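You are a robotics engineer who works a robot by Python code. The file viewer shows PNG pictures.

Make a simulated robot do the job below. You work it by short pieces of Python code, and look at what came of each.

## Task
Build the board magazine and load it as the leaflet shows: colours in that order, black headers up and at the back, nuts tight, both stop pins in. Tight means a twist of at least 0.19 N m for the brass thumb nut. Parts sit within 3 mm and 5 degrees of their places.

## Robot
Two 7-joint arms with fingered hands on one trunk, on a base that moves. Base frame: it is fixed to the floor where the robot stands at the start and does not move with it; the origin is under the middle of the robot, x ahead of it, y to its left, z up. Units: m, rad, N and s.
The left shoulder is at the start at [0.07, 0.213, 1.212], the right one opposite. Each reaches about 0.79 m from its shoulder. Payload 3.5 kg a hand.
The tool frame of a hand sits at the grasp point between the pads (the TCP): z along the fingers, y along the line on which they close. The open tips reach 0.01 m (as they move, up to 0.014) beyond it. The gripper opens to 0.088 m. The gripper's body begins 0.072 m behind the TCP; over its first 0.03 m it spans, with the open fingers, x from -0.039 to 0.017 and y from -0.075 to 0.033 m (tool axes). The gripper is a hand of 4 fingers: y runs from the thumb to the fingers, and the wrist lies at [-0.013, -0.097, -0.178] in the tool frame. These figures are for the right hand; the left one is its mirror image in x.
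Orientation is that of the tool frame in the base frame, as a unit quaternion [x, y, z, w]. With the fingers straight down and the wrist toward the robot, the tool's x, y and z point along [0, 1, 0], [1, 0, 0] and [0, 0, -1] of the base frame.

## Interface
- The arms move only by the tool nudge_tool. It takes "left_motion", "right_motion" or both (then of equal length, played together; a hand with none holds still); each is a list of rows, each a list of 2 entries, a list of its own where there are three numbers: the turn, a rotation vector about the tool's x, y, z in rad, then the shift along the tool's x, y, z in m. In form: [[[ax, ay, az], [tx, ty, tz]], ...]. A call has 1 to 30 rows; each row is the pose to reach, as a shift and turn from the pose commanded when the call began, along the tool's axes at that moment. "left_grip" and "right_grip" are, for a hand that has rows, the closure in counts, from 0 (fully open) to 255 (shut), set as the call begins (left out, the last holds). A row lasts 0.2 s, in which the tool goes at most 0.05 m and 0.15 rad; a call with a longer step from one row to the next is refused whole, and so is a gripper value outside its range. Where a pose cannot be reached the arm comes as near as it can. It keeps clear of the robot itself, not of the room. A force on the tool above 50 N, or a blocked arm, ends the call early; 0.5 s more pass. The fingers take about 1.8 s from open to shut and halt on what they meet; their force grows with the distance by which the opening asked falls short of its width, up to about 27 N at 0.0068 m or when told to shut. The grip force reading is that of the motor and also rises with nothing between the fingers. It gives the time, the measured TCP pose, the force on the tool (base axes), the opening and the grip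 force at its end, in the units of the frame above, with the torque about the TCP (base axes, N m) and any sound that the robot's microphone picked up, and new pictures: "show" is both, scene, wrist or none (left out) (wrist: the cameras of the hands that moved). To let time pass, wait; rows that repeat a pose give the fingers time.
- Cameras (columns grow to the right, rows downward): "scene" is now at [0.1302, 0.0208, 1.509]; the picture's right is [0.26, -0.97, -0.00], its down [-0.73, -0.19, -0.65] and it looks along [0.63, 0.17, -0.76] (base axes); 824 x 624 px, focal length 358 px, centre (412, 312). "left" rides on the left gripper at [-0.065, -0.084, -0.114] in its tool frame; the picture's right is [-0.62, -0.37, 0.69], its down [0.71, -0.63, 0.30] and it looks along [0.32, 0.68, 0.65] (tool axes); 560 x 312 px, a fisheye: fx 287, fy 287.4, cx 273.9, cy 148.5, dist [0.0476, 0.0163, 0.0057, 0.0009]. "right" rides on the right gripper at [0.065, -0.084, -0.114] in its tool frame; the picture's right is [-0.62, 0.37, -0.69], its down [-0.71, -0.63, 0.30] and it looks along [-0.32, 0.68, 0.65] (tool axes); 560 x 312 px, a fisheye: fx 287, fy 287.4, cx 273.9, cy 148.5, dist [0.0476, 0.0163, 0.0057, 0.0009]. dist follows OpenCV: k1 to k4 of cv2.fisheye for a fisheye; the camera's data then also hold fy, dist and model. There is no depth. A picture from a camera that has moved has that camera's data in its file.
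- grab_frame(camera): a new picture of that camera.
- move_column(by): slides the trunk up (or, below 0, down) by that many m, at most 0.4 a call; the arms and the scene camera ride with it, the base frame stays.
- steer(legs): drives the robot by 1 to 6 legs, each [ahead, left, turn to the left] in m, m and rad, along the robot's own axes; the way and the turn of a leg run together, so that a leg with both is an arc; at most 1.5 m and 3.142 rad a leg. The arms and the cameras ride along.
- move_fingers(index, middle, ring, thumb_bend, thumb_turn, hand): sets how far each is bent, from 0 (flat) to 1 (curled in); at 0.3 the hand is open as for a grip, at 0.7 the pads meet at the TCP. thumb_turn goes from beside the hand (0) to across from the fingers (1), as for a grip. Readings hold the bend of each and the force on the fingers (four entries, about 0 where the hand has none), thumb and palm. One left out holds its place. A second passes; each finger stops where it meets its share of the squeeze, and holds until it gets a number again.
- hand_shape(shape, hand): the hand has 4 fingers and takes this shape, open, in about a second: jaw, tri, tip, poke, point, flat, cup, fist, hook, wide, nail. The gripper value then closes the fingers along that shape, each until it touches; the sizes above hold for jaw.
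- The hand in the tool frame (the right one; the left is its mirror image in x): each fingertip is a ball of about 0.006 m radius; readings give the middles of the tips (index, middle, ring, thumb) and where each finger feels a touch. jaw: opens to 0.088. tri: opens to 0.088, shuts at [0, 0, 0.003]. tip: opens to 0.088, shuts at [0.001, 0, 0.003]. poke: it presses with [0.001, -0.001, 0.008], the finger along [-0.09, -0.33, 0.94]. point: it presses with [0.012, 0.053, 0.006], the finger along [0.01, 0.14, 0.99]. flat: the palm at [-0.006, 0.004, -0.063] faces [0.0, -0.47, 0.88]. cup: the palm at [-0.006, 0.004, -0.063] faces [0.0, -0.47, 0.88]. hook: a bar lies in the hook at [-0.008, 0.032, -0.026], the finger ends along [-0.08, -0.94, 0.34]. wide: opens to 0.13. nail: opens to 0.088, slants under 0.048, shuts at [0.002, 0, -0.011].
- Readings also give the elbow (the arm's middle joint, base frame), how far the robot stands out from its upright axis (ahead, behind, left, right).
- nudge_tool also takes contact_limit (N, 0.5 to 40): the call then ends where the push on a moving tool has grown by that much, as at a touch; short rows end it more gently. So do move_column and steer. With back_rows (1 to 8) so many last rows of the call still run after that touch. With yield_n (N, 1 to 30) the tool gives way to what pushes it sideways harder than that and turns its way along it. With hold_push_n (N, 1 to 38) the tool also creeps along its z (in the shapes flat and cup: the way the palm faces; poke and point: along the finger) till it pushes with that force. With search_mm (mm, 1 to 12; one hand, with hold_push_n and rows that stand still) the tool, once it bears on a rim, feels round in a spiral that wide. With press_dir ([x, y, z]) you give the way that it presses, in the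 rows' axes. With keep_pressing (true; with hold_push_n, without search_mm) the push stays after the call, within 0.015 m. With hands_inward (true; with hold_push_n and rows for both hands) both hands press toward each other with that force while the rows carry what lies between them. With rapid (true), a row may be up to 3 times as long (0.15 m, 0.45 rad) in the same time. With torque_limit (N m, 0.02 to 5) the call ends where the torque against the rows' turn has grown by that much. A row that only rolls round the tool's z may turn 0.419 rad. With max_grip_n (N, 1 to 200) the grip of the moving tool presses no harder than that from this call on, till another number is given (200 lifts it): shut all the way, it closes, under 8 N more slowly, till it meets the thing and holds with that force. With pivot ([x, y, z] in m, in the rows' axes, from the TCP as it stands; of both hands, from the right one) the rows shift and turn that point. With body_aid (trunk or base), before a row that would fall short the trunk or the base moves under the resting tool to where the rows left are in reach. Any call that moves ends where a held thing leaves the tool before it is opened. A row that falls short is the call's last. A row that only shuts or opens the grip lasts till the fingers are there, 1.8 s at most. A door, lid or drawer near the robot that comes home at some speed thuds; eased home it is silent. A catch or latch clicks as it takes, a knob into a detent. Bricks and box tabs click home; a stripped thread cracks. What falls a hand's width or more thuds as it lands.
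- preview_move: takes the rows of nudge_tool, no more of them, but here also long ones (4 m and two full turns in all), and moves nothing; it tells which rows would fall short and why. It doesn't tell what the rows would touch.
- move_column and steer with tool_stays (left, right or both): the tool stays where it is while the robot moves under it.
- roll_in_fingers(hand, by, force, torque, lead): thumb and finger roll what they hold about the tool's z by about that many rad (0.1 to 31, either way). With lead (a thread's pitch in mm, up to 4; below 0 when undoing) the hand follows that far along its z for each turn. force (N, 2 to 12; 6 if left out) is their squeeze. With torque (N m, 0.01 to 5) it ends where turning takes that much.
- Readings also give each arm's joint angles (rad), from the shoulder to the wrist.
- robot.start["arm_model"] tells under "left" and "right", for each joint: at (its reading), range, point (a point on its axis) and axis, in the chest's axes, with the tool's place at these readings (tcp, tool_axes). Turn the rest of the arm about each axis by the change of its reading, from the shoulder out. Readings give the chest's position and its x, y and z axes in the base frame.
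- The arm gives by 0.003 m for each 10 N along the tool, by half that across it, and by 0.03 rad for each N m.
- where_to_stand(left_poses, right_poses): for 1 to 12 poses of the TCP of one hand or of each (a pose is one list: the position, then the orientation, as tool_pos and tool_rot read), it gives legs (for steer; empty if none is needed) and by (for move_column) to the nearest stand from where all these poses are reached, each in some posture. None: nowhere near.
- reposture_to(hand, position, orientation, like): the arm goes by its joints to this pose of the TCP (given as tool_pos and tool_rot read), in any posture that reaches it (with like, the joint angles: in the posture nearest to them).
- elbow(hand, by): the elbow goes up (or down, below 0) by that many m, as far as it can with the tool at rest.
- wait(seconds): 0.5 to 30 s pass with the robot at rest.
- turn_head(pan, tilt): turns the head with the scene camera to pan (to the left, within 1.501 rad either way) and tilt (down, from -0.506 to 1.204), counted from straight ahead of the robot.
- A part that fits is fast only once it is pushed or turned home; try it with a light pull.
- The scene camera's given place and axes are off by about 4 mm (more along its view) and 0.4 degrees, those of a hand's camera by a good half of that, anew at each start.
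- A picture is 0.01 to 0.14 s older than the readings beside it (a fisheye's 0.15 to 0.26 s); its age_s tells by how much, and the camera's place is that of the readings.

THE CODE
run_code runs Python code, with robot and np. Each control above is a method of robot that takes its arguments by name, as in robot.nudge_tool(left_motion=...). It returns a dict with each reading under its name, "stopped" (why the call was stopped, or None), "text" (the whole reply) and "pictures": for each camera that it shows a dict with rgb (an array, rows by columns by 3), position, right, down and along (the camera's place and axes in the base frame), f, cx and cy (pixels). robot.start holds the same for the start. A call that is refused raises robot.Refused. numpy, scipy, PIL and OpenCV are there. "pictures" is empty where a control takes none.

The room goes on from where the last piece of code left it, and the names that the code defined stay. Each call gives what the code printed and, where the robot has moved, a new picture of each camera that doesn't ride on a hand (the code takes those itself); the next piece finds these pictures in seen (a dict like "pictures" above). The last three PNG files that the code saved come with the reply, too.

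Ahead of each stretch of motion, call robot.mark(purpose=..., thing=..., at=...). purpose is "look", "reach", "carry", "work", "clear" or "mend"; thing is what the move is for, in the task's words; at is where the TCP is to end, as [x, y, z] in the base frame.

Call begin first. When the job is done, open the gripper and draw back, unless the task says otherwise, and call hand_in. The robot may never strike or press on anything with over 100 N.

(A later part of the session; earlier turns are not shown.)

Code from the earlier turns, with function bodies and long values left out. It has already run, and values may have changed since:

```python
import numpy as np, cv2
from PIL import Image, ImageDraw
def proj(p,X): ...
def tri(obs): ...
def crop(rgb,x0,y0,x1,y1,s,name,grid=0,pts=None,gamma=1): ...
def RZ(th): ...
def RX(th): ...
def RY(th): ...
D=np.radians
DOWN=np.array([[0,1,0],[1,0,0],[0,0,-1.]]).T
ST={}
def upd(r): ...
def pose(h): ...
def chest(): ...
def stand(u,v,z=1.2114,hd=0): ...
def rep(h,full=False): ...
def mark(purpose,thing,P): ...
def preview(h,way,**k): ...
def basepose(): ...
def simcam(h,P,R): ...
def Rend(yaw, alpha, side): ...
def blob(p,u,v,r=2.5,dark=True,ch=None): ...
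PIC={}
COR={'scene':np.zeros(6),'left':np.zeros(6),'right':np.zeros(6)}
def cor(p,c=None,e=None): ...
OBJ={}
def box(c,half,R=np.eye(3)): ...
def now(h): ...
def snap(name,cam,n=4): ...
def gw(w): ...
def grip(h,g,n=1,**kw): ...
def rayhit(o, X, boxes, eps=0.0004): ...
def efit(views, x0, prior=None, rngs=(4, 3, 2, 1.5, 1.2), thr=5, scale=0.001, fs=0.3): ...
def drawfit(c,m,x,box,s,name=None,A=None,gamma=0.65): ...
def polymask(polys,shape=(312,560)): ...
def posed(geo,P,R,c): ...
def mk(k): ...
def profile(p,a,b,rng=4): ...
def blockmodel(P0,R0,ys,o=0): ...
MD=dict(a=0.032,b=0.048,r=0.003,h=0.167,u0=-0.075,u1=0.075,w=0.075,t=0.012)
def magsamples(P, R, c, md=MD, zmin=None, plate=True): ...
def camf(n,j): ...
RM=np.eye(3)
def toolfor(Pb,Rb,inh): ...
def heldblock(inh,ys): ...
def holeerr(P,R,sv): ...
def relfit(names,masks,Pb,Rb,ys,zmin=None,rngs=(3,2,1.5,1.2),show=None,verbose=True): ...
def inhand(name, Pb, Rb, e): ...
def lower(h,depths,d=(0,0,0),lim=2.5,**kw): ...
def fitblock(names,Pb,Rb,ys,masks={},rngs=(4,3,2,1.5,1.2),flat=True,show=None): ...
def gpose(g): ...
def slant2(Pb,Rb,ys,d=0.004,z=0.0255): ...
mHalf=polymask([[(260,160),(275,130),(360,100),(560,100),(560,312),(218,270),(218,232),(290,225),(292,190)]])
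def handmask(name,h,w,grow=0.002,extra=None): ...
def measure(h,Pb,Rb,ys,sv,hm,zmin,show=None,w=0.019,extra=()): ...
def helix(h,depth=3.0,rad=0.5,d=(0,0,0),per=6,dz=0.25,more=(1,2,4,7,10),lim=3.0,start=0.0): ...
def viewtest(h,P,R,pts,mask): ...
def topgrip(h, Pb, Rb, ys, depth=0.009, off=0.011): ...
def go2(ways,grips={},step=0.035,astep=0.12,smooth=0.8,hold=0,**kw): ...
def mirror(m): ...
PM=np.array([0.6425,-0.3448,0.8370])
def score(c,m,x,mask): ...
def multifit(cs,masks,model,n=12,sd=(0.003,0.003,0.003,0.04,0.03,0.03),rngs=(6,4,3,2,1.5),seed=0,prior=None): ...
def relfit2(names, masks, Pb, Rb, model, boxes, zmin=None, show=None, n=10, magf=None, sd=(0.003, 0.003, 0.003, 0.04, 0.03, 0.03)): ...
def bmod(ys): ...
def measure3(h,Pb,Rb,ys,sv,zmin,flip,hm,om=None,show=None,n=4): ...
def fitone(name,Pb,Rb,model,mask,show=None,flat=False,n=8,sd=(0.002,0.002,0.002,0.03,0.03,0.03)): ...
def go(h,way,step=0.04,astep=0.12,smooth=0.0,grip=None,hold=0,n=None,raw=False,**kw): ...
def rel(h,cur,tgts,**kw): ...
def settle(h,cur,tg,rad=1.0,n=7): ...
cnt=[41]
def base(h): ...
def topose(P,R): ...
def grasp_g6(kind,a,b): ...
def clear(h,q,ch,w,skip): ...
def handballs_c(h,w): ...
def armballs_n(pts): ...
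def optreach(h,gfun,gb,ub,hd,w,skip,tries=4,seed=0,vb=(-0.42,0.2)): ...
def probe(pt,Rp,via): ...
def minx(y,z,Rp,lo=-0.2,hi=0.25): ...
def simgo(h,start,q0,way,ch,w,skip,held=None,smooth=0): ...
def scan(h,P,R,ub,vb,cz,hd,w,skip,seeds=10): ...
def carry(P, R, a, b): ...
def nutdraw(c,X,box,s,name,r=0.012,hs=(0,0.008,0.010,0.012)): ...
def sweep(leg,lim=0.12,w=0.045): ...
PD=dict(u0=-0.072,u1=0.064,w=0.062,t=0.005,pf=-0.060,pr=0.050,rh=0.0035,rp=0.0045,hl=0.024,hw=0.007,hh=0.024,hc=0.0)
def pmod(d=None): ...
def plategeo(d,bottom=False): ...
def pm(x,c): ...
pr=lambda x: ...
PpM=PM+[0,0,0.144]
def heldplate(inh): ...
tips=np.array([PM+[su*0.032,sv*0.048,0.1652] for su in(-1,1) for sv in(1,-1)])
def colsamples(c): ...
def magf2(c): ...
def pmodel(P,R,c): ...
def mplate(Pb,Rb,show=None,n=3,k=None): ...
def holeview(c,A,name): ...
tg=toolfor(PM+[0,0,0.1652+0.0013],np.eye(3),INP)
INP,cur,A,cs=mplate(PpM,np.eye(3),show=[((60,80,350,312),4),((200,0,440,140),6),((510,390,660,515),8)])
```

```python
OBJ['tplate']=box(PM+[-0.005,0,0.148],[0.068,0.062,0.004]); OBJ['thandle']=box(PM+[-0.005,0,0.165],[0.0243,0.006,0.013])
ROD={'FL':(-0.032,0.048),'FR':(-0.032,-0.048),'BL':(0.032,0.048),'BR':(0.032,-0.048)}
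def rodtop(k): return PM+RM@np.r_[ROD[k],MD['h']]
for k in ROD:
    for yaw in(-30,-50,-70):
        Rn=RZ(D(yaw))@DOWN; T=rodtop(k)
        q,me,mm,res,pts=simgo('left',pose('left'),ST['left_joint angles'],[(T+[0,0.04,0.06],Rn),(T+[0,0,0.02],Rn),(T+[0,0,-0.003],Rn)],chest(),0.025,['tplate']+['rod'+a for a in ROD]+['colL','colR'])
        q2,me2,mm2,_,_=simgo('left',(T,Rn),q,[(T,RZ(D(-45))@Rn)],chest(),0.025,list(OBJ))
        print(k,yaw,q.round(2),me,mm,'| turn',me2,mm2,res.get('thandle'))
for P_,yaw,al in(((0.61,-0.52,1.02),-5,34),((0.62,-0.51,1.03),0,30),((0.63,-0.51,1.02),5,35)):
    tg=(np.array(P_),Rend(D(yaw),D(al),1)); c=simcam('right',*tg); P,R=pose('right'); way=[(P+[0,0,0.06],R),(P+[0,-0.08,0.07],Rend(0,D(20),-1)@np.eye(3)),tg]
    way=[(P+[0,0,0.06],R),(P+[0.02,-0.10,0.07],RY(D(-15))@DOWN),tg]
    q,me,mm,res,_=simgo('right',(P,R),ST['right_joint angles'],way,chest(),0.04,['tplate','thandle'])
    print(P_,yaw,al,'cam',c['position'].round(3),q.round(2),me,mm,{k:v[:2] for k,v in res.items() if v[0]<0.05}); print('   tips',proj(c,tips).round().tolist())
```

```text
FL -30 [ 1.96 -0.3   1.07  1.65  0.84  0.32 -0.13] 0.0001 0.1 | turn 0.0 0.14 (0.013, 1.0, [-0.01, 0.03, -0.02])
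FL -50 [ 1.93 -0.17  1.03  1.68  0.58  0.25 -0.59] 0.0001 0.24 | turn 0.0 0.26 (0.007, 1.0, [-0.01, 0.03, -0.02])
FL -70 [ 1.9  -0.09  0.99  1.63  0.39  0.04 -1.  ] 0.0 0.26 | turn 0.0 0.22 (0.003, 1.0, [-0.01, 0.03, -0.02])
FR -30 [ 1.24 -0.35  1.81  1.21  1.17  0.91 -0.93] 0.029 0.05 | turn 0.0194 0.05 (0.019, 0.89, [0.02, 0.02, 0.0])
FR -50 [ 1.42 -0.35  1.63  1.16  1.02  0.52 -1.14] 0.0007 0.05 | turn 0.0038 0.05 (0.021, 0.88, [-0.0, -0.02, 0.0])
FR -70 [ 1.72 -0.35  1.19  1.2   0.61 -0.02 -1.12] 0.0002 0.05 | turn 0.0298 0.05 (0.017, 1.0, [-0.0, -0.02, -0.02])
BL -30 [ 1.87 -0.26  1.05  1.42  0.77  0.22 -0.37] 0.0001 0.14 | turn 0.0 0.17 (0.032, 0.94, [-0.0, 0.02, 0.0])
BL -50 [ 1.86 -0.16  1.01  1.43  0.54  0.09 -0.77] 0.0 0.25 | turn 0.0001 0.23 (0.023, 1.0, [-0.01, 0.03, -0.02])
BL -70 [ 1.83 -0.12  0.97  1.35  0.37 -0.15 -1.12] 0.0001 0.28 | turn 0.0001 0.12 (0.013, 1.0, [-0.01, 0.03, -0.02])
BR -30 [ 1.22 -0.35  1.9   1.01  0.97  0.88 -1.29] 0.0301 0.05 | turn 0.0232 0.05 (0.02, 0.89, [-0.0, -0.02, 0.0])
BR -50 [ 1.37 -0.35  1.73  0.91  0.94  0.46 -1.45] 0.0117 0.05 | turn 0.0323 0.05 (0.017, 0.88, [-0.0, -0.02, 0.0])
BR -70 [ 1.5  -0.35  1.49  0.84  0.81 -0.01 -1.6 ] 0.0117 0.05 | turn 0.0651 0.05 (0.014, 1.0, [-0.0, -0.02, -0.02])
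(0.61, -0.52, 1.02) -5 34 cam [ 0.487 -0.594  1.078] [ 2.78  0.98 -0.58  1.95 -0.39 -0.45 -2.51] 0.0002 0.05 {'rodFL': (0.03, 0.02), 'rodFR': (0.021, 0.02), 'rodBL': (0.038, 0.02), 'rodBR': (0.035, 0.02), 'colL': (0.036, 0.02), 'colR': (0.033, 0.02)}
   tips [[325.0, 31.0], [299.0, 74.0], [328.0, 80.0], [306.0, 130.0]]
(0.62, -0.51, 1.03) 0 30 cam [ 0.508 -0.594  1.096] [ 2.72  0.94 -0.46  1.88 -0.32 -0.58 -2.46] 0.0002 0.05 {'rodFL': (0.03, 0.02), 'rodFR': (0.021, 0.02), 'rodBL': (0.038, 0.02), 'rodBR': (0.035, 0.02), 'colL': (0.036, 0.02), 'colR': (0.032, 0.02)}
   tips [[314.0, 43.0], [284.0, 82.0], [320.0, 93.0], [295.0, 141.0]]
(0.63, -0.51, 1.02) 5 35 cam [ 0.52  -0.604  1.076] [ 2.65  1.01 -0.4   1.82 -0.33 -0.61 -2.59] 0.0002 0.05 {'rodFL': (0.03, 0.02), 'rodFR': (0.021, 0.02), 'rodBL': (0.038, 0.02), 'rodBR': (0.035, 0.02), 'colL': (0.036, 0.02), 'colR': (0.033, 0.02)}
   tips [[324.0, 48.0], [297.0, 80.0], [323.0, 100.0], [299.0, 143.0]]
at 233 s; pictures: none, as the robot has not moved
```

```python
W0=(*chest()[0][:2],basepose()[1]); NUT={'n1':(0.8477,-0.1062),'n2':(0.6801,-0.0113),'n3':(0.7155,0.1781)}
for S_ in((0.19,-0.135,-0.35),(0.21,-0.17,-0.3),(0.21,-0.16,-0.42)):
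    ch=stand(S_[0],S_[1],1.272,S_[2]); Pl,Rl=pose('left'); Pr,Rr=pose('right'); print('---',S_)
    sl=carry(Pl+[0,0,0.04],Rl,W0,S_); sr=carry(Pr+[0,0,0.07],Rr,W0,S_); print(sl[0],sr[0])
    for k in ROD:
        for yaw in(-50,):
            Rn=RZ(D(yaw))@DOWN; T=rodtop(k)
            q,me,mm,res,pts=simgo('left',sl,ST['left_joint angles'],[(T+[0,0.0,0.05],Rn),(T+[0,0,-0.003],Rn)],ch,0.025,list(OBJ))
            q2,me2,mm2,_,_=simgo('left',(T,Rn),q,[(T,RZ(D(-45))@Rn)],ch,0.025,list(OBJ))
            print(k,yaw,q.round(2),me,mm,'| turn',me2,mm2)
    for k,p in NUT.items():
        Rn=RZ(D(-45))@DOWN; T2=np.r_[p,0.833]
        q2,me,mm,res,pts=simgo('left',(T,RZ(D(-50))@DOWN),q,[(T+[0,0,0.05],Rn),(T2+[0,0,0.2],Rn),(T2,Rn)],ch,0.04,['table',k,'tplate','thandle','colL','colR']+['rod'+a for a in ROD])
        print(k,q2.round(2),me,mm,{k:v[0::2] for k,v in res.items() if v[0]<0.03})
    for P_,yaw,al in(((0.62,-0.53,1.04),30,0),((0.63,-0.52,1.04),20,15),((0.64,-0.53,1.03),35,20)):
        tg=(np.array(P_),RZ(D(yaw))@RY(D(-al))@DOWN); c=simcam('right',*tg)
        q,me,mm,res,pts=simgo('right',sr,ST['right_joint angles'],[tg],ch,0.04,['tplate','thandle'])
        print(P_,yaw,al,'cam',c['position'].round(3),q.round(2),me,mm,{k:v[:2] for k,v in res.items() if v[0]<0.06},'tips',proj(c,tips).round().tolist())
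```

```text
--- (0.19, -0.135, -0.35)
[ 0.5825 -0.2706  1.0552] [ 0.5406 -0.4826  1.0764]
FL -50 [ 2.04  0.17  0.86  2.02  0.6   0.43 -0.38] 0.0001 0.19 | turn 0.0 0.5
FR -50 [ 1.93 -0.07  0.98  1.66  0.7   0.29 -0.37] 0.0001 0.21 | turn 0.0 0.35
BL -50 [ 1.98  0.25  0.85  1.82  0.53  0.29 -0.6 ] 0.0001 0.2 | turn 0.0 0.68
BR -50 [ 1.87 -0.02  0.95  1.46  0.62  0.17 -0.57] 0.0001 0.22 | turn 0.0 0.41
n1 [ 1.46  0.55  0.71  1.07  0.07 -0.08 -1.18] 0.0002 0.39 {'pinL': (0.016, [0.03, 0.04, -0.03]), 'pinblock': (0.004, [0.03, 0.04, -0.03]), 'glass': (0.018, [-0.0, -0.03, -0.01]), 'board4': (0.028, [-0.07, -0.09, -0.12])}
n2 [ 1.62  1.05  0.51  1.88 -0.1   0.33 -1.52] 0.0 0.25 {}
n3 [ 2.88  1.97 -0.03  1.42  0.73 -0.1  -2.32] 0.0002 0.09 {'gearplate': (0.026, [-0.0, -0.03, -0.03])}
(0.62, -0.53, 1.04) 30 0 cam [ 0.515 -0.517  1.153] [ 2.29  0.52  0.15  1.69 -0.16 -0.33 -1.16] 0.0002 0.28 {} tips [[128.0, -65.0], [148.0, 23.0], [189.0, -49.0], [217.0, 30.0]]
(0.63, -0.52, 1.04) 20 15 cam [ 0.504 -0.498  1.127] [ 2.28  0.58  0.06  1.84 -0.42  0.01 -1.13] 0.0002 0.24 {} tips [[53.0, -47.0], [93.0, 51.0], [120.0, -30.0], [164.0, 52.0]]
(0.64, -0.53, 1.03) 35 20 cam [ 0.506 -0.545  1.107] [ 2.1   0.6   0.04  1.56 -0.7  -0.28 -1.22] 0.0002 0.22 {'wallR': (0.052, 1.0)} tips [[103.0, -41.0], [121.0, 32.0], [157.0, -12.0], [184.0, 56.0]]
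--- (0.21, -0.17, -0.3)
[ 0.6088 -0.2858  1.0552] [ 0.5775 -0.4997  1.0764]
FL -50 [ 2.07  0.18  0.85  2.14  0.58  0.49 -0.37] 0.0001 0.18 | turn 0.0 0.38
FR -50 [ 1.98 -0.07  0.98  1.8   0.69  0.35 -0.32] 0.0001 0.2 | turn 0.0 0.37
BL -50 [ 2.01  0.28  0.83  1.94  0.51  0.35 -0.6 ] 0.0001 0.2 | turn 0.0 0.58
BR -50 [ 1.92  0.01  0.95  1.62  0.61  0.24 -0.53] 0.0001 0.21 | turn 0.0 0.43
n1 [ 1.49  0.59  0.69  1.17  0.04 -0.06 -1.22] 0.0002 0.42 {'pinL': (0.016, [0.03, 0.04, -0.03]), 'pinblock': (0.004, [0.03, 0.04, -0.03]), 'glass': (0.018, [-0.0, -0.03, -0.01]), 'board4': (0.028, [-0.07, -0.09, -0.12])}
n2 [ 1.64  1.09  0.45  1.9  -0.14  0.29 -1.6 ] 0.0002 0.21 {}
n3 [ 2.89  1.98 -0.    1.37  0.78 -0.15 -2.4 ] 0.0002 0.08 {'gearplate': (0.026, [-0.0, -0.03, -0.03])}
(0.62, -0.53, 1.04) 30 0 cam [ 0.515 -0.517  1.153] [ 2.39  0.62  0.16  1.9  -0.05 -0.2  -1.21] 0.0002 0.22 {} tips [[128.0, -65.0], [148.0, 23.0], [189.0, -49.0], [217.0, 30.0]]
(0.63, -0.52, 1.04) 20 15 cam [ 0.504 -0.498  1.127] [ 2.37  0.72  0.08  2.04 -0.29  0.13 -1.23] 0.0002 0.17 {} tips [[53.0, -47.0], [93.0, 51.0], [120.0, -30.0], [164.0, 52.0]]
(0.64, -0.53, 1.03) 35 20 cam [ 0.506 -0.545  1.107] [ 2.22  0.72  0.04  1.81 -0.56 -0.19 -1.38] 0.0002 0.16 {'wallR': (0.047, 1.0)} tips [[103.0, -41.0], [121.0, 32.0], [157.0, -12.0], [184.0, 56.0]]
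--- (0.21, -0.16, -0.42)
[ 0.592  -0.3227  1.0552] [ 0.5354 -0.5313  1.0764]
FL -50 [ 2.1   0.25  0.78  2.21  0.61  0.54 -0.28] 0.0001 0.18 | turn 0.0 0.3
FR -50 [ 2.    0.02  0.93  1.88  0.71  0.39 -0.23] 0.0001 0.2 | turn 0.0 0.46
BL -50 [ 2.05  0.38  0.77  2.03  0.52  0.4  -0.54] 0.0001 0.19 | turn 0.0 0.49
BR -50 [ 1.95  0.12  0.9   1.71  0.63  0.29 -0.46] 0.0001 0.21 | turn 0.0 0.55
n1 [ 1.53  0.75  0.63  1.29  0.    0.01 -1.21] 0.0 0.52 {'pinL': (0.016, [0.03, 0.04, -0.03]), 'pinblock': (0.004, [0.03, 0.04, -0.03]), 'glass': (0.018, [-0.0, -0.03, -0.01]), 'board4': (0.028, [-0.07, -0.09, -0.12])}
n2 [ 2.74  2.15 -0.    1.94  0.65  0.41 -2.13] 0.0002 0.13 {}
n3 [ 2.57  2.12  0.44  1.42  0.89 -0.09 -2.49] 0.0002 0.05 {'gearplate': (0.026, [-0.0, -0.03, -0.03])}
(0.62, -0.53, 1.04) 30 0 cam [ 0.515 -0.517  1.153] [ 2.28  0.46  0.23  1.77 -0.13 -0.27 -1.15] 0.0002 0.26 {} tips [[128.0, -65.0], [148.0, 23.0], [189.0, -49.0], [217.0, 30.0]]
(0.63, -0.52, 1.04) 20 15 cam [ 0.504 -0.498  1.127] [ 2.26  0.52  0.14  1.91 -0.38  0.08 -1.13] 0.0002 0.22 {} tips [[53.0, -47.0], [93.0, 51.0], [120.0, -30.0], [164.0, 52.0]]
(0.64, -0.53, 1.03) 35 20 cam [ 0.506 -0.545  1.107] [ 2.11  0.52  0.09  1.66 -0.66 -0.21 -1.26] 0.0002 0.2 {'wallR': (0.048, 1.0)} tips [[103.0, -41.0], [121.0, 32.0], [157.0, -12.0], [184.0, 56.0]]
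at 233 s; pictures: none, as the robot has not moved
```

```python
S_=(0.19,-0.135,-0.33); ch=stand(S_[0],S_[1],1.272,S_[2]); sr=carry(Pr+[0,0,0.07],Rr,W0,S_)
for P_,yaw,al in(((0.62,-0.51,1.035),-12,25),((0.63,-0.50,1.03),-10,20),((0.64,-0.50,1.02),-10,30),((0.66,-0.50,1.02),0,30),((0.66,-0.50,1.02),-5,40),((0.68,-0.49,1.02),0,40)):
    tg=(np.array(P_),Rend(D(yaw),D(al),1)); c=simcam('right',*tg)
    q,me,mm,res,pts=simgo('right',sr,ST['right_joint angles'],[tg],ch,0.04,['tplate','thandle'])
    print(P_,yaw,al,'cam',c['position'].round(3),q.round(2),me,mm,pts[3].round(2),{k:v[:2] for k,v in res.items() if v[0]<0.07},'tips',proj(c,tips).round().tolist())
```

```text
(0.62, -0.51, 1.035) -12 25 cam [ 0.499 -0.571  1.11 ] [ 1.09  0.78  2.37  1.14  1.42 -0.25  2.95] 0.0771 0.05 [ 0.32 -0.61  1.19] {'wallR': (0.029, 1.0)} tips [[298.0, 9.0], [269.0, 61.0], [314.0, 58.0], [293.0, 116.0]]
(0.63, -0.5, 1.03) -10 20 cam [ 0.518 -0.566  1.114] [ 1.37  0.65  1.93  0.86  1.42 -0.48  2.95] 0.0733 0.05 [ 0.37 -0.59  1.23] {'rodFR': (0.067, 0.72), 'wallR': (0.048, 1.0)} tips [[296.0, 13.0], [265.0, 64.0], [317.0, 64.0], [295.0, 123.0]]
(0.64, -0.5, 1.02) -10 30 cam [ 0.515 -0.564  1.086] [ 1.    0.71  2.52  1.2   1.42 -0.1   2.95] 0.0519 0.05 [ 0.32 -0.6   1.17] {'rodFR': (0.063, 0.67), 'wallR': (0.047, 1.0)} tips [[311.0, -3.0], [280.0, 45.0], [322.0, 52.0], [298.0, 110.0]]
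(0.66, -0.5, 1.02) 0 30 cam [ 0.548 -0.584  1.086] [ 1.12  0.7   2.36  1.17  1.42 -0.18  2.95] 0.0082 0.05 [ 0.34 -0.6   1.19] {'rodFR': (0.064, 0.65), 'wallR': (0.064, 1.0)} tips [[316.0, 9.0], [283.0, 40.0], [323.0, 66.0], [296.0, 112.0]]
(0.66, -0.5, 1.02) -5 40 cam [ 0.531 -0.574  1.065] [ 0.91  0.78  2.52  1.39  1.24 -0.12  2.95] 0.0187 0.05 [ 0.3  -0.6   1.15] {'rodFR': (0.064, 0.63), 'wallR': (0.065, 1.0)} tips [[323.0, -10.0], [291.0, 26.0], [322.0, 48.0], [293.0, 99.0]]
(0.68, -0.49, 1.02) 0 40 cam [ 0.558 -0.574  1.065] [ 1.    0.74  2.4   1.34  1.23 -0.15  2.95] 0.0003 0.05 [ 0.32 -0.6   1.17] {'rodFR': (0.06, 0.62), 'colR': (0.065, 1.0), 'rodBR': (0.059, 1.0)} tips [[322.0, -11.0], [289.0, 13.0], [319.0, 50.0], [289.0, 94.0]]
at 233 s; pictures: none, as the robot has not moved
```

```python
out=[]
for u in(0.54,0.58,0.62):
  for v in(-0.46,-0.50,-0.54):
    for z in(1.03,1.07):
      for yaw in(0,15,30):
        for ro in(0,15,30):
          for pi in(0,15):
            tg=(np.array([u,v,z]),RZ(D(yaw))@RX(D(ro))@RY(D(-pi))@DOWN); c=simcam('right',*tg); uv=proj(c,tips)
            if uv[:,1].min()<25 or uv[:,0].min()<25 or uv[:,0].max()>245 or uv[:,1].max()>200: continue
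            out.append((np.linalg.norm(c['position']-tips.mean(0)),u,v,z,yaw,ro,pi,tg))
out.sort(key=lambda a:a[0]); print(len(out))
for o in out[:14]:
    tg=o[-1]; c=simcam('right',*tg); q,me,mm,res,pts=simgo('right',sr,ST['right_joint angles'],[tg],ch,0.04,[])
    print(np.round(o[:-1],3),'cam',c['position'].round(3),q.round(2),me,mm,{k:v[0] for k,v in res.items() if v[0]<0.06},'tips',proj(c,tips).round().tolist())
```

```text
99
[ 0.205  0.62  -0.46   1.03   0.    15.     0.   ] cam [ 0.536 -0.427  1.156] [ 2.29  0.54  0.26  1.93 -0.02  0.04 -0.59] 0.0002 0.28 {'tplate': 0.055} tips [[34.0, 64.0], [141.0, 158.0], [106.0, 25.0], [199.0, 100.0]]
[ 0.218  0.62  -0.46   1.03  15.    15.    15.   ] cam [ 0.503 -0.451  1.131] [ 2.22  0.68  0.18  1.94 -0.35  0.05 -0.97] 0.0002 0.19 {'tplate': 0.056} tips [[64.0, 55.0], [146.0, 151.0], [132.0, 45.0], [206.0, 120.0]]
[ 0.223  0.62  -0.46   1.03   0.    30.     0.   ] cam [ 0.536 -0.461  1.16 ] [ 2.2   0.69  0.29  1.83 -0.16 -0.16 -0.59] 0.0002 0.25 {'tplate': 0.056} tips [[51.0, 113.0], [149.0, 179.0], [111.0, 71.0], [202.0, 121.0]]
[ 0.228  0.62  -0.46   1.07  15.     0.    15.   ] cam [ 0.496 -0.427  1.157] [ 2.41  0.62  0.2   2.1  -0.16  0.24 -1.04] 0.0002 0.19 {} tips [[54.0, 42.0], [118.0, 157.0], [121.0, 38.0], [177.0, 130.0]]
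[ 0.229  0.58  -0.46   1.03   0.    15.    15.   ] cam [ 0.469 -0.421  1.131] [ 2.31  0.81  0.18  2.21 -0.21  0.41 -0.94] 0.0002 0.13 {'tplate': 0.056} tips [[59.0, 54.0], [164.0, 133.0], [115.0, 33.0], [202.0, 96.0]]
[ 0.231  0.62  -0.46   1.03  15.    30.    15.   ] cam [ 0.51  -0.477  1.138] [ 2.11  0.78  0.26  1.8  -0.41 -0.19 -0.83] 0.0002 0.19 {'tplate': 0.058} tips [[67.0, 107.0], [151.0, 176.0], [129.0, 85.0], [209.0, 137.0]]
[ 0.233  0.62  -0.46   1.03  30.    15.    15.   ] cam [ 0.504 -0.481  1.131] [ 2.15  0.69  0.23  1.77 -0.39 -0.27 -1.1 ] 0.0002 0.18 {'tplate': 0.052, 'rodFR': 0.058} tips [[114.0, 50.0], [166.0, 141.0], [176.0, 54.0], [232.0, 129.0]]
[ 0.234  0.62  -0.46   1.03  15.    30.     0.   ] cam [ 0.539 -0.483  1.16 ] [ 2.12  0.66  0.33  1.65 -0.21 -0.45 -0.73] 0.0002 0.24 {'tplate': 0.051} tips [[95.0, 85.0], [165.0, 160.0], [157.0, 59.0], [230.0, 119.0]]
[ 0.236  0.62  -0.46   1.07   0.    15.     0.   ] cam [ 0.536 -0.427  1.196] [ 2.4   0.58  0.3   1.96  0.08 -0.04 -0.57] 0.0002 0.27 {} tips [[40.0, 102.0], [133.0, 184.0], [101.0, 62.0], [184.0, 129.0]]
[ 0.243  0.58  -0.46   1.03   0.    30.    15.   ] cam [ 0.469 -0.448  1.138] [ 2.23  0.96  0.2   2.11 -0.29  0.17 -0.88] 0.0002 0.12 {'tplate': 0.054, 'wallR': 0.057} tips [[62.0, 107.0], [167.0, 157.0], [112.0, 78.0], [202.0, 116.0]]
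[ 0.243  0.62  -0.46   1.07  15.    15.    15.   ] cam [ 0.503 -0.451  1.171] [ 2.34  0.74  0.24  1.98 -0.2  -0.01 -0.94] 0.0002 0.18 {} tips [[56.0, 97.0], [130.0, 188.0], [118.0, 80.0], [186.0, 153.0]]
[ 0.244  0.62  -0.46   1.03  30.    30.    15.   ] cam [ 0.518 -0.505  1.138] [ 2.01  0.74  0.34  1.59 -0.44 -0.52 -0.89] 0.0002 0.18 {'tplate': 0.054} tips [[112.0, 93.0], [169.0, 164.0], [173.0, 83.0], [236.0, 140.0]]
[ 0.245  0.62  -0.46   1.07  30.     0.    15.   ] cam [ 0.492 -0.46   1.157] [ 2.37  0.68  0.21  1.97 -0.24 -0.07 -1.25] 0.0002 0.16 {} tips [[102.0, 42.0], [137.0, 148.0], [162.0, 52.0], [199.0, 141.0]]
[ 0.245  0.58  -0.46   1.03   0.    30.     0.   ] cam [ 0.496 -0.461  1.16 ] [ 2.28  0.82  0.26  1.97 -0.09 -0.12 -0.69] 0.0002 0.18 {'tplate': 0.056, 'rodFR': 0.058} tips [[90.0, 85.0], [184.0, 140.0], [141.0, 51.0], [227.0, 94.0]]
at 233 s; pictures: none, as the robot has not moved
```

```python
OBSR=(np.array([0.63,-0.485,1.06]),RZ(D(12))@RX(D(18))@RY(D(-8))@DOWN); print(proj(simcam('right',*OBSR),tips).round().tolist())
Rn=RZ(D(-55))@DOWN; hvN=(rodtop('BL')+[0,0,0.04],Rn)
P,R=pose('right'); mark('clear','top plate',P+[0,0,0.06]); grip('right',gw(0.04)); P,R=pose('right')
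pR=carry(*OBSR,S_,W0); pL=carry(*hvN,S_,W0); wR=[(P+[-0.005,0,0.055],R),pR]
print(pR[0],pL[0])
print(simgo('right',(P,R),ST['right_joint angles'],wR,chest(),0.04,['tplate'])[:4]); print(simgo('left',pose('left'),ST['left_joint angles'],[pL],chest(),0.025,[])[:4])
print(preview('right',wR)); print(preview('left',[pL]))
```

```text
[[37.0, 77.0], [106.0, 161.0], [102.0, 56.0], [169.0, 124.0]]
[ 0.7205 -0.3244  1.06  ] [ 0.7021 -0.1319  1.0422]
(array([ 2.3091,  0.6841,  0.2323,  1.8213, -0.1741, -0.1794, -0.8177]), np.float64(0.0001), np.float64(0.23), {'rodFL': (0.027, 0.04, [0.0, -0.03, 0.0]), 'rodFR': (0.02, 0.04, [-0.02, 0.03, 0.0]), 'rodBL': (0.04, 0.04, [0.0, -0.03, 0.0]), 'rodBR': (0.037, 0.04, [0.0, 0.03, 0.0]), 'colL': (0.036, 0.04, [0.0, -0.03, 0.0]), 'colR': (0.033, 0.04, [-0.02, 0.03, 0.0]), 'thandle': (0.012, 0.04, [-0.01, 0.03, 0.0])})
(array([ 2.0497,  0.2876,  0.9225,  1.8137,  0.5627,  0.1659, -0.6937]), np.float64(0.0), np.float64(0.25), {})
every row is in reach
right fingertips at the last pose, as now bent (base frame): [[0.802, -0.032, 1.061], [0.813, -0.041, 1.056], [0.824, -0.049, 1.056], [0.772, -0.074, 1.053]]
every row is in reach
left fingertips at the last pose, as now bent (base frame): [[0.718, 0.115, 1.039], [0.704, 0.127, 1.091], [0.706, 0.14, 1.097], [0.688, 0.124, 1.039]]
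at 235 s; pictures: scene
```

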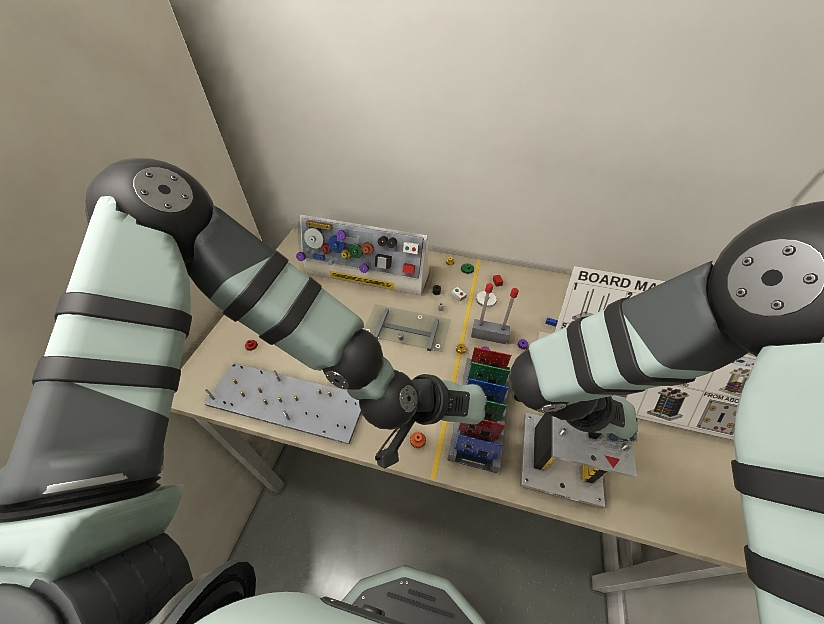

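```python
mark('carry','brass nut',rodtop('BL'))
go2({'right':wR,'left':[pL]},step=0.03,astep=0.13,smooth=0.6); rep('right'); rep('left')
leg=[0.0,0.0,S_[2]-basepose()[1]]; sweep(leg,0.07,0.03)
```

```text
right P [ 0.723  -0.3243  1.0599] z [-0.035  0.342 -0.939] y [0.872 0.47  0.139] F [-0.4  0.3  0.7] T [-0.02  0.01  0.04] w 0.0397 gf 0.1
   q [2.32, 0.691, 0.222, 1.836, -0.183, -0.175, -0.822] elbow [ 0.445 -0.525  1.412] chest [ 0.1921 -0.1358  1.2709] stopped None t 239.3
left P [ 0.7029 -0.1311  1.0414] z [ 0.001  0.004 -1.   ] y [ 0.803 -0.597 -0.002] F [ 0.5  1.5 -0.6] T [-0.05  0.01 -0.01] w 0.0212 gf 7.0
   q [2.056, 0.293, 0.923, 1.829, 0.565, 0.173, -0.695] elbow [0.522 0.143 1.392] chest [ 0.1921 -0.1358  1.2709] stopped None t 239.3
leg [ 0.     0.    -0.327] umax 0.187 {'rodFL': 0.056, 'rodFR': 0.066, 'rodBL': 0.033, 'rodBR': 0.049, 'colL': 0.054, 'tplate': 0.046, 'thandle': 0.032}
at 239 s; pictures: scene
```

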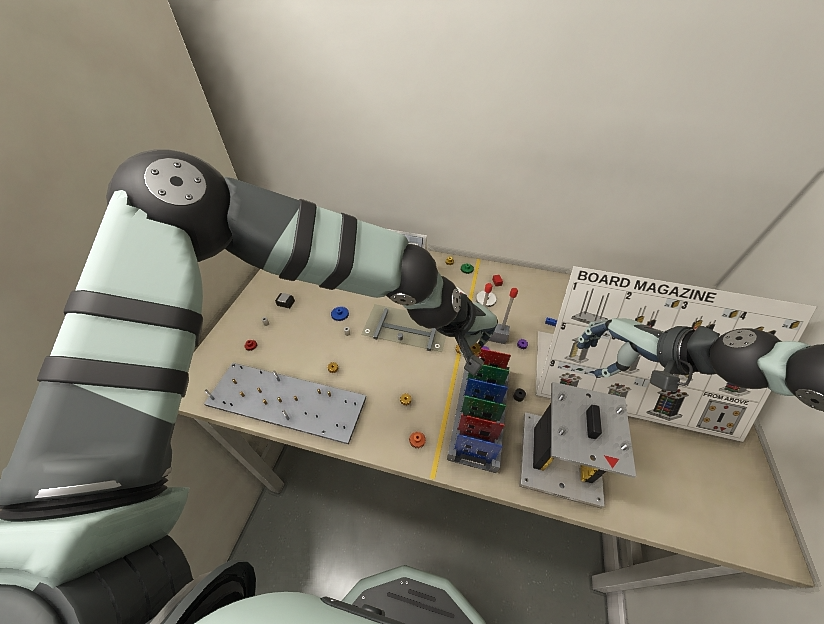

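```python
snap('S77b','scene',5)
t0=ST['time']; r=upd(robot.steer(legs=[leg])); print(r['stopped'],basepose(),ST['time']-t0); rep('right'); rep('left'); now('left'); now('right')
snap('L78','left',5); snap('R78','right',5); snap('S78','scene',5); cnt[0]=78
crop(PIC['L78']['rgb'],0,0,560,312,3,'a.png',gamma=0.7,grid=20); crop(PIC['R78']['rgb'],0,0,560,312,3,'b.png',gamma=0.7,grid=20)
```

```text
None (array([ 0.1883, -0.1351]), np.float64(-0.32455650890285453)) 1.299999999999983
right P [ 0.6307 -0.4866  1.0597] z [ 0.078  0.337 -0.938] y [0.976 0.165 0.14 ] F [-0.1  0.   0.3] T [ 0.04 -0.   -0.01] w 0.0397 gf 0.0
   q [2.32, 0.689, 0.223, 1.838, -0.183, -0.173, -0.822] elbow [ 0.305 -0.592  1.411] chest [ 0.19   -0.1397  1.272 ] stopped None t 240.6
left P [ 0.6755 -0.2979  1.0422] z [ 0.003  0.006 -1.   ] y [ 0.571 -0.821 -0.003] F [-0.9 -0.5 -0.3] T [-0.02  0.01  0.02] w 0.0212 gf 7.1
   q [2.056, 0.295, 0.922, 1.829, 0.565, 0.171, -0.696] elbow [0.591 0.021 1.39 ] chest [ 0.19   -0.1397  1.272 ] stopped None t 240.6
at 241 s; pictures: scene, a.png, b.png
```

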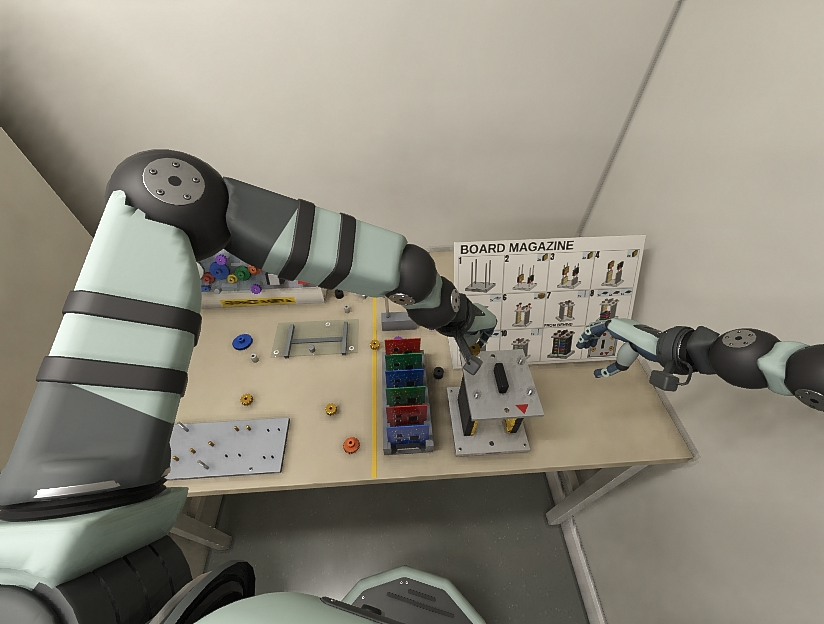

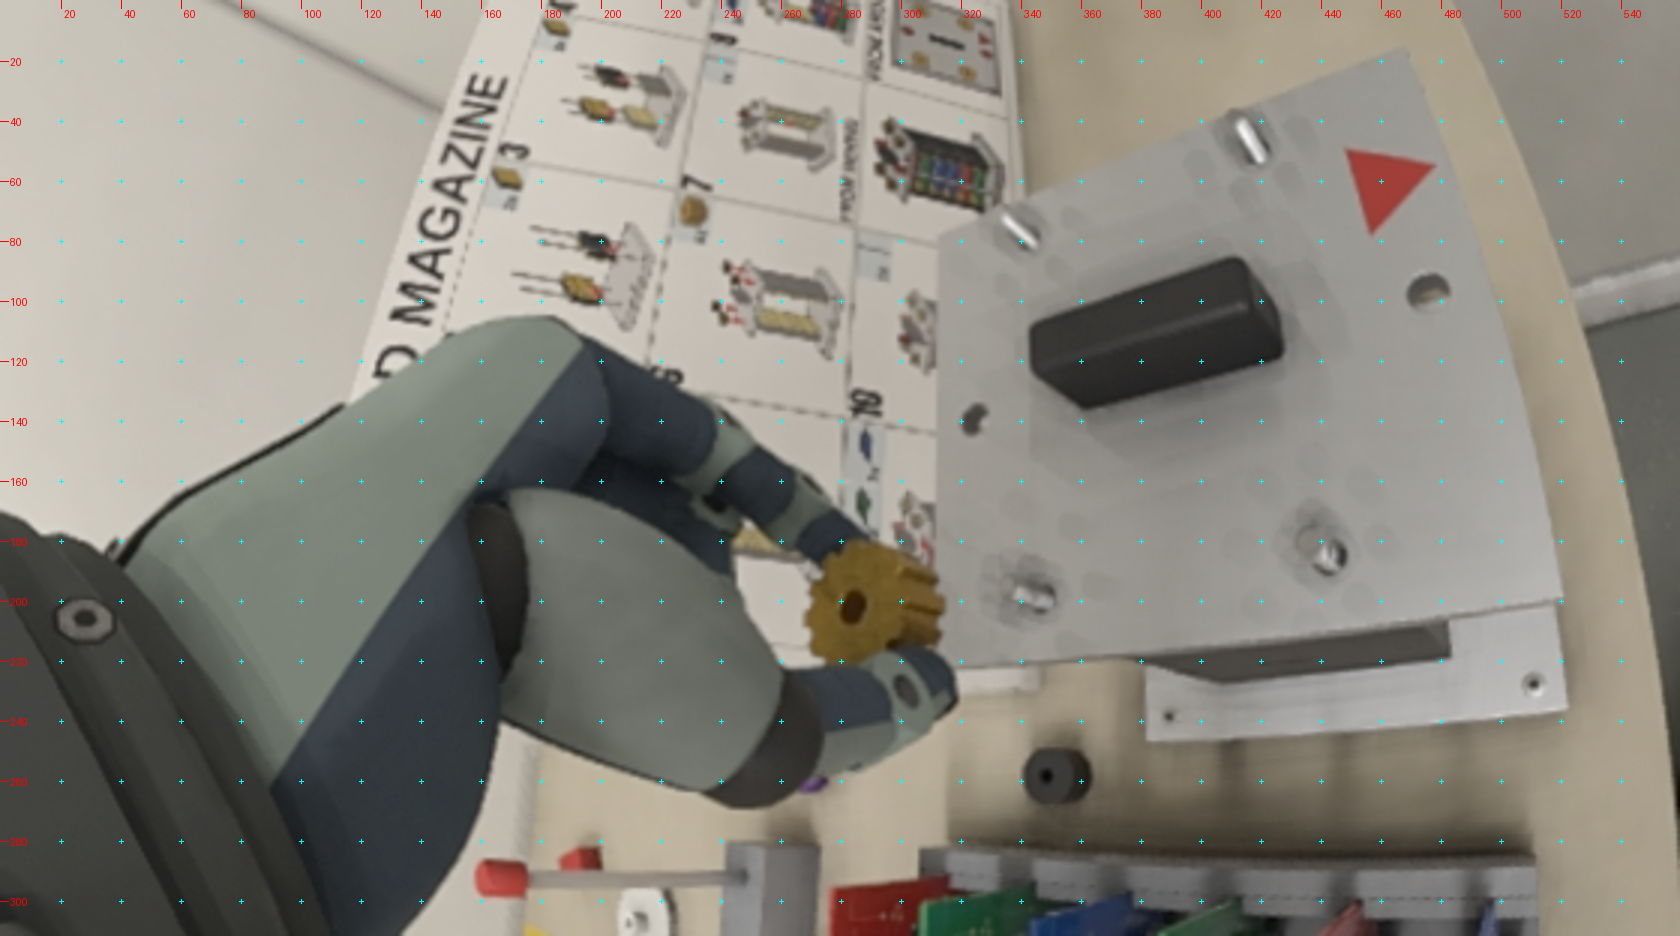

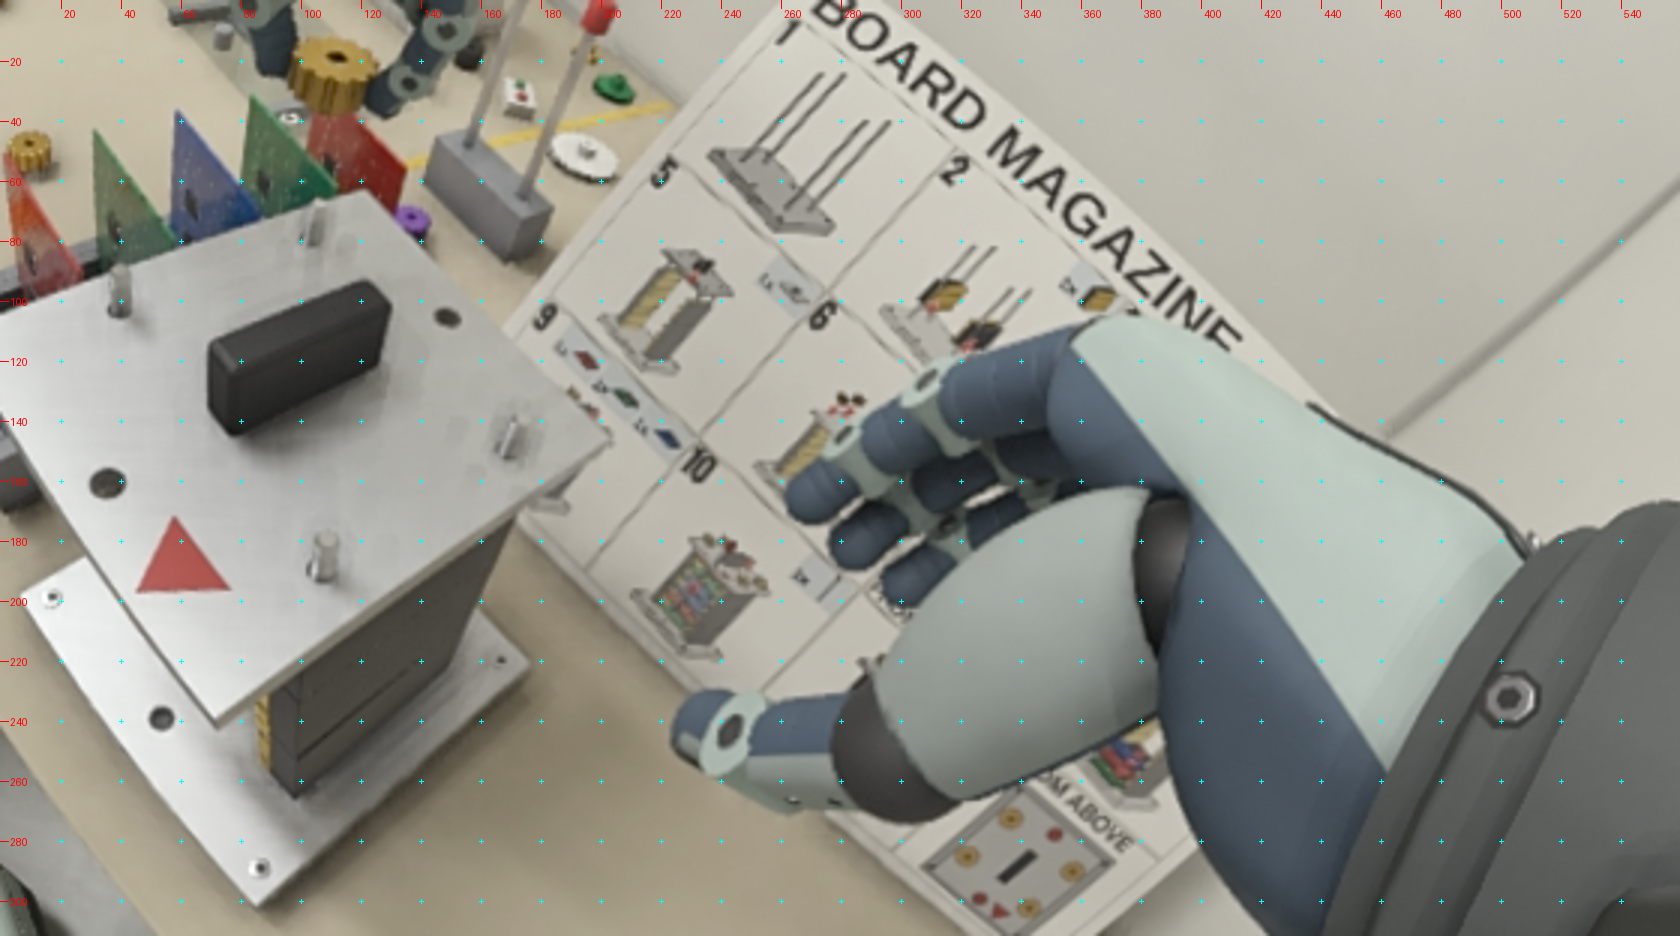

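```python
PTOP=(PM+[-0.0001,0.0001,0.144],RZ(0.002))
PGt=plategeo(PD,True)
def magf3(c,extra=()):
    a=magsamples(PM,RM,c,zmin={1:0.153,-1:0.153}); b=colsamples(c); p=posed(PGt,*PTOP,c)
    X,T,V=(np.concatenate([x,y]) for x,y in zip(a,b))
    # hidden by the top plate
    V=V&~rayhit(PTOP[1].T@(c['position']-PTOP[0]),(X-PTOP[0])@PTOP[1],PGt[2],0.0001)
    Vp=p[2].copy(); rh=np.min([np.linalg.norm((p[0]-PM)[:,:2]-ROD[k],axis=1) for k in ROD],0)<0.005; Vp&=~rh
    X,T,V=np.vstack([X,p[0]]),np.vstack([T,p[1]]),np.r_[V,Vp]
    if len(extra): V&=~rayhit(c['position'],X,extra,0)
    return X,T,V
def camfit(name,mask=None,extra=(),show=None,magf=None,rngs=(5,3,2,1.5,1.2)):
    p=PIC[name]; cam=lambda x: cor(p,COR[p['cam']],x); m=lambda x,c:(magf or magf3)(c,extra)
    x,info=efit([(cam,m,mask,1)],np.zeros(6),prior=lambda x:x/[.002,.002,.002,.003,.003,.003],rngs=rngs)
    print(name,'n',info['n'],'med',round(info['med'],3),(x*1000).round(1))
    if show: drawfit(cam(x),m,x,*show,info['A'][0])
    return cam(x),x
mTipL=polymask([[(0,168),(35,175),(115,133),(150,110),(185,102),(240,130),(300,175),(318,195),(322,240),(250,272),(165,245),(140,312),(0,312)]])
cL,eL=camfit('L78',mTipL,show=((290,0,540,260),4,'a.png')); cR,eR=camfit('R78',mHalf,show=((0,0,220,312),4,'b.png'))
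uL=blob(PIC['L78'],284,202,7); uR=blob(PIC['R78'],112,19,3.5); X,res=tri([(cL,*uL),(cR,*uR)]); print(uL,uR,X-rodtop('BL'),res)
a=crop(PIC['L78']['rgb'],260,172,324,236,12,None,gamma=0.6); b=crop(PIC['R78']['rgb'],88,0,136,48,16,None,gamma=0.6); Image.fromarray(np.hstack([a,b])).save('c.png')
```

```text
L78 n [76] med 0.225 [  0.8  -3.2  -1.5  12.3 -11.2  -3.6]
R78 n [158] med 0.183 [  3.9   2.8   3.8 -21.6  -7.7  18. ]
(np.float64(283.9528342512075), np.float64(202.0886272638132)) (np.float64(111.94750134262205), np.float64(18.640385080818085)) [ 0.0011 -0.0029  0.0453] [array([-2.3, -0.2]), array([-1.1,  0.9])]
at 241 s; pictures: a.png, b.png, c.png
```

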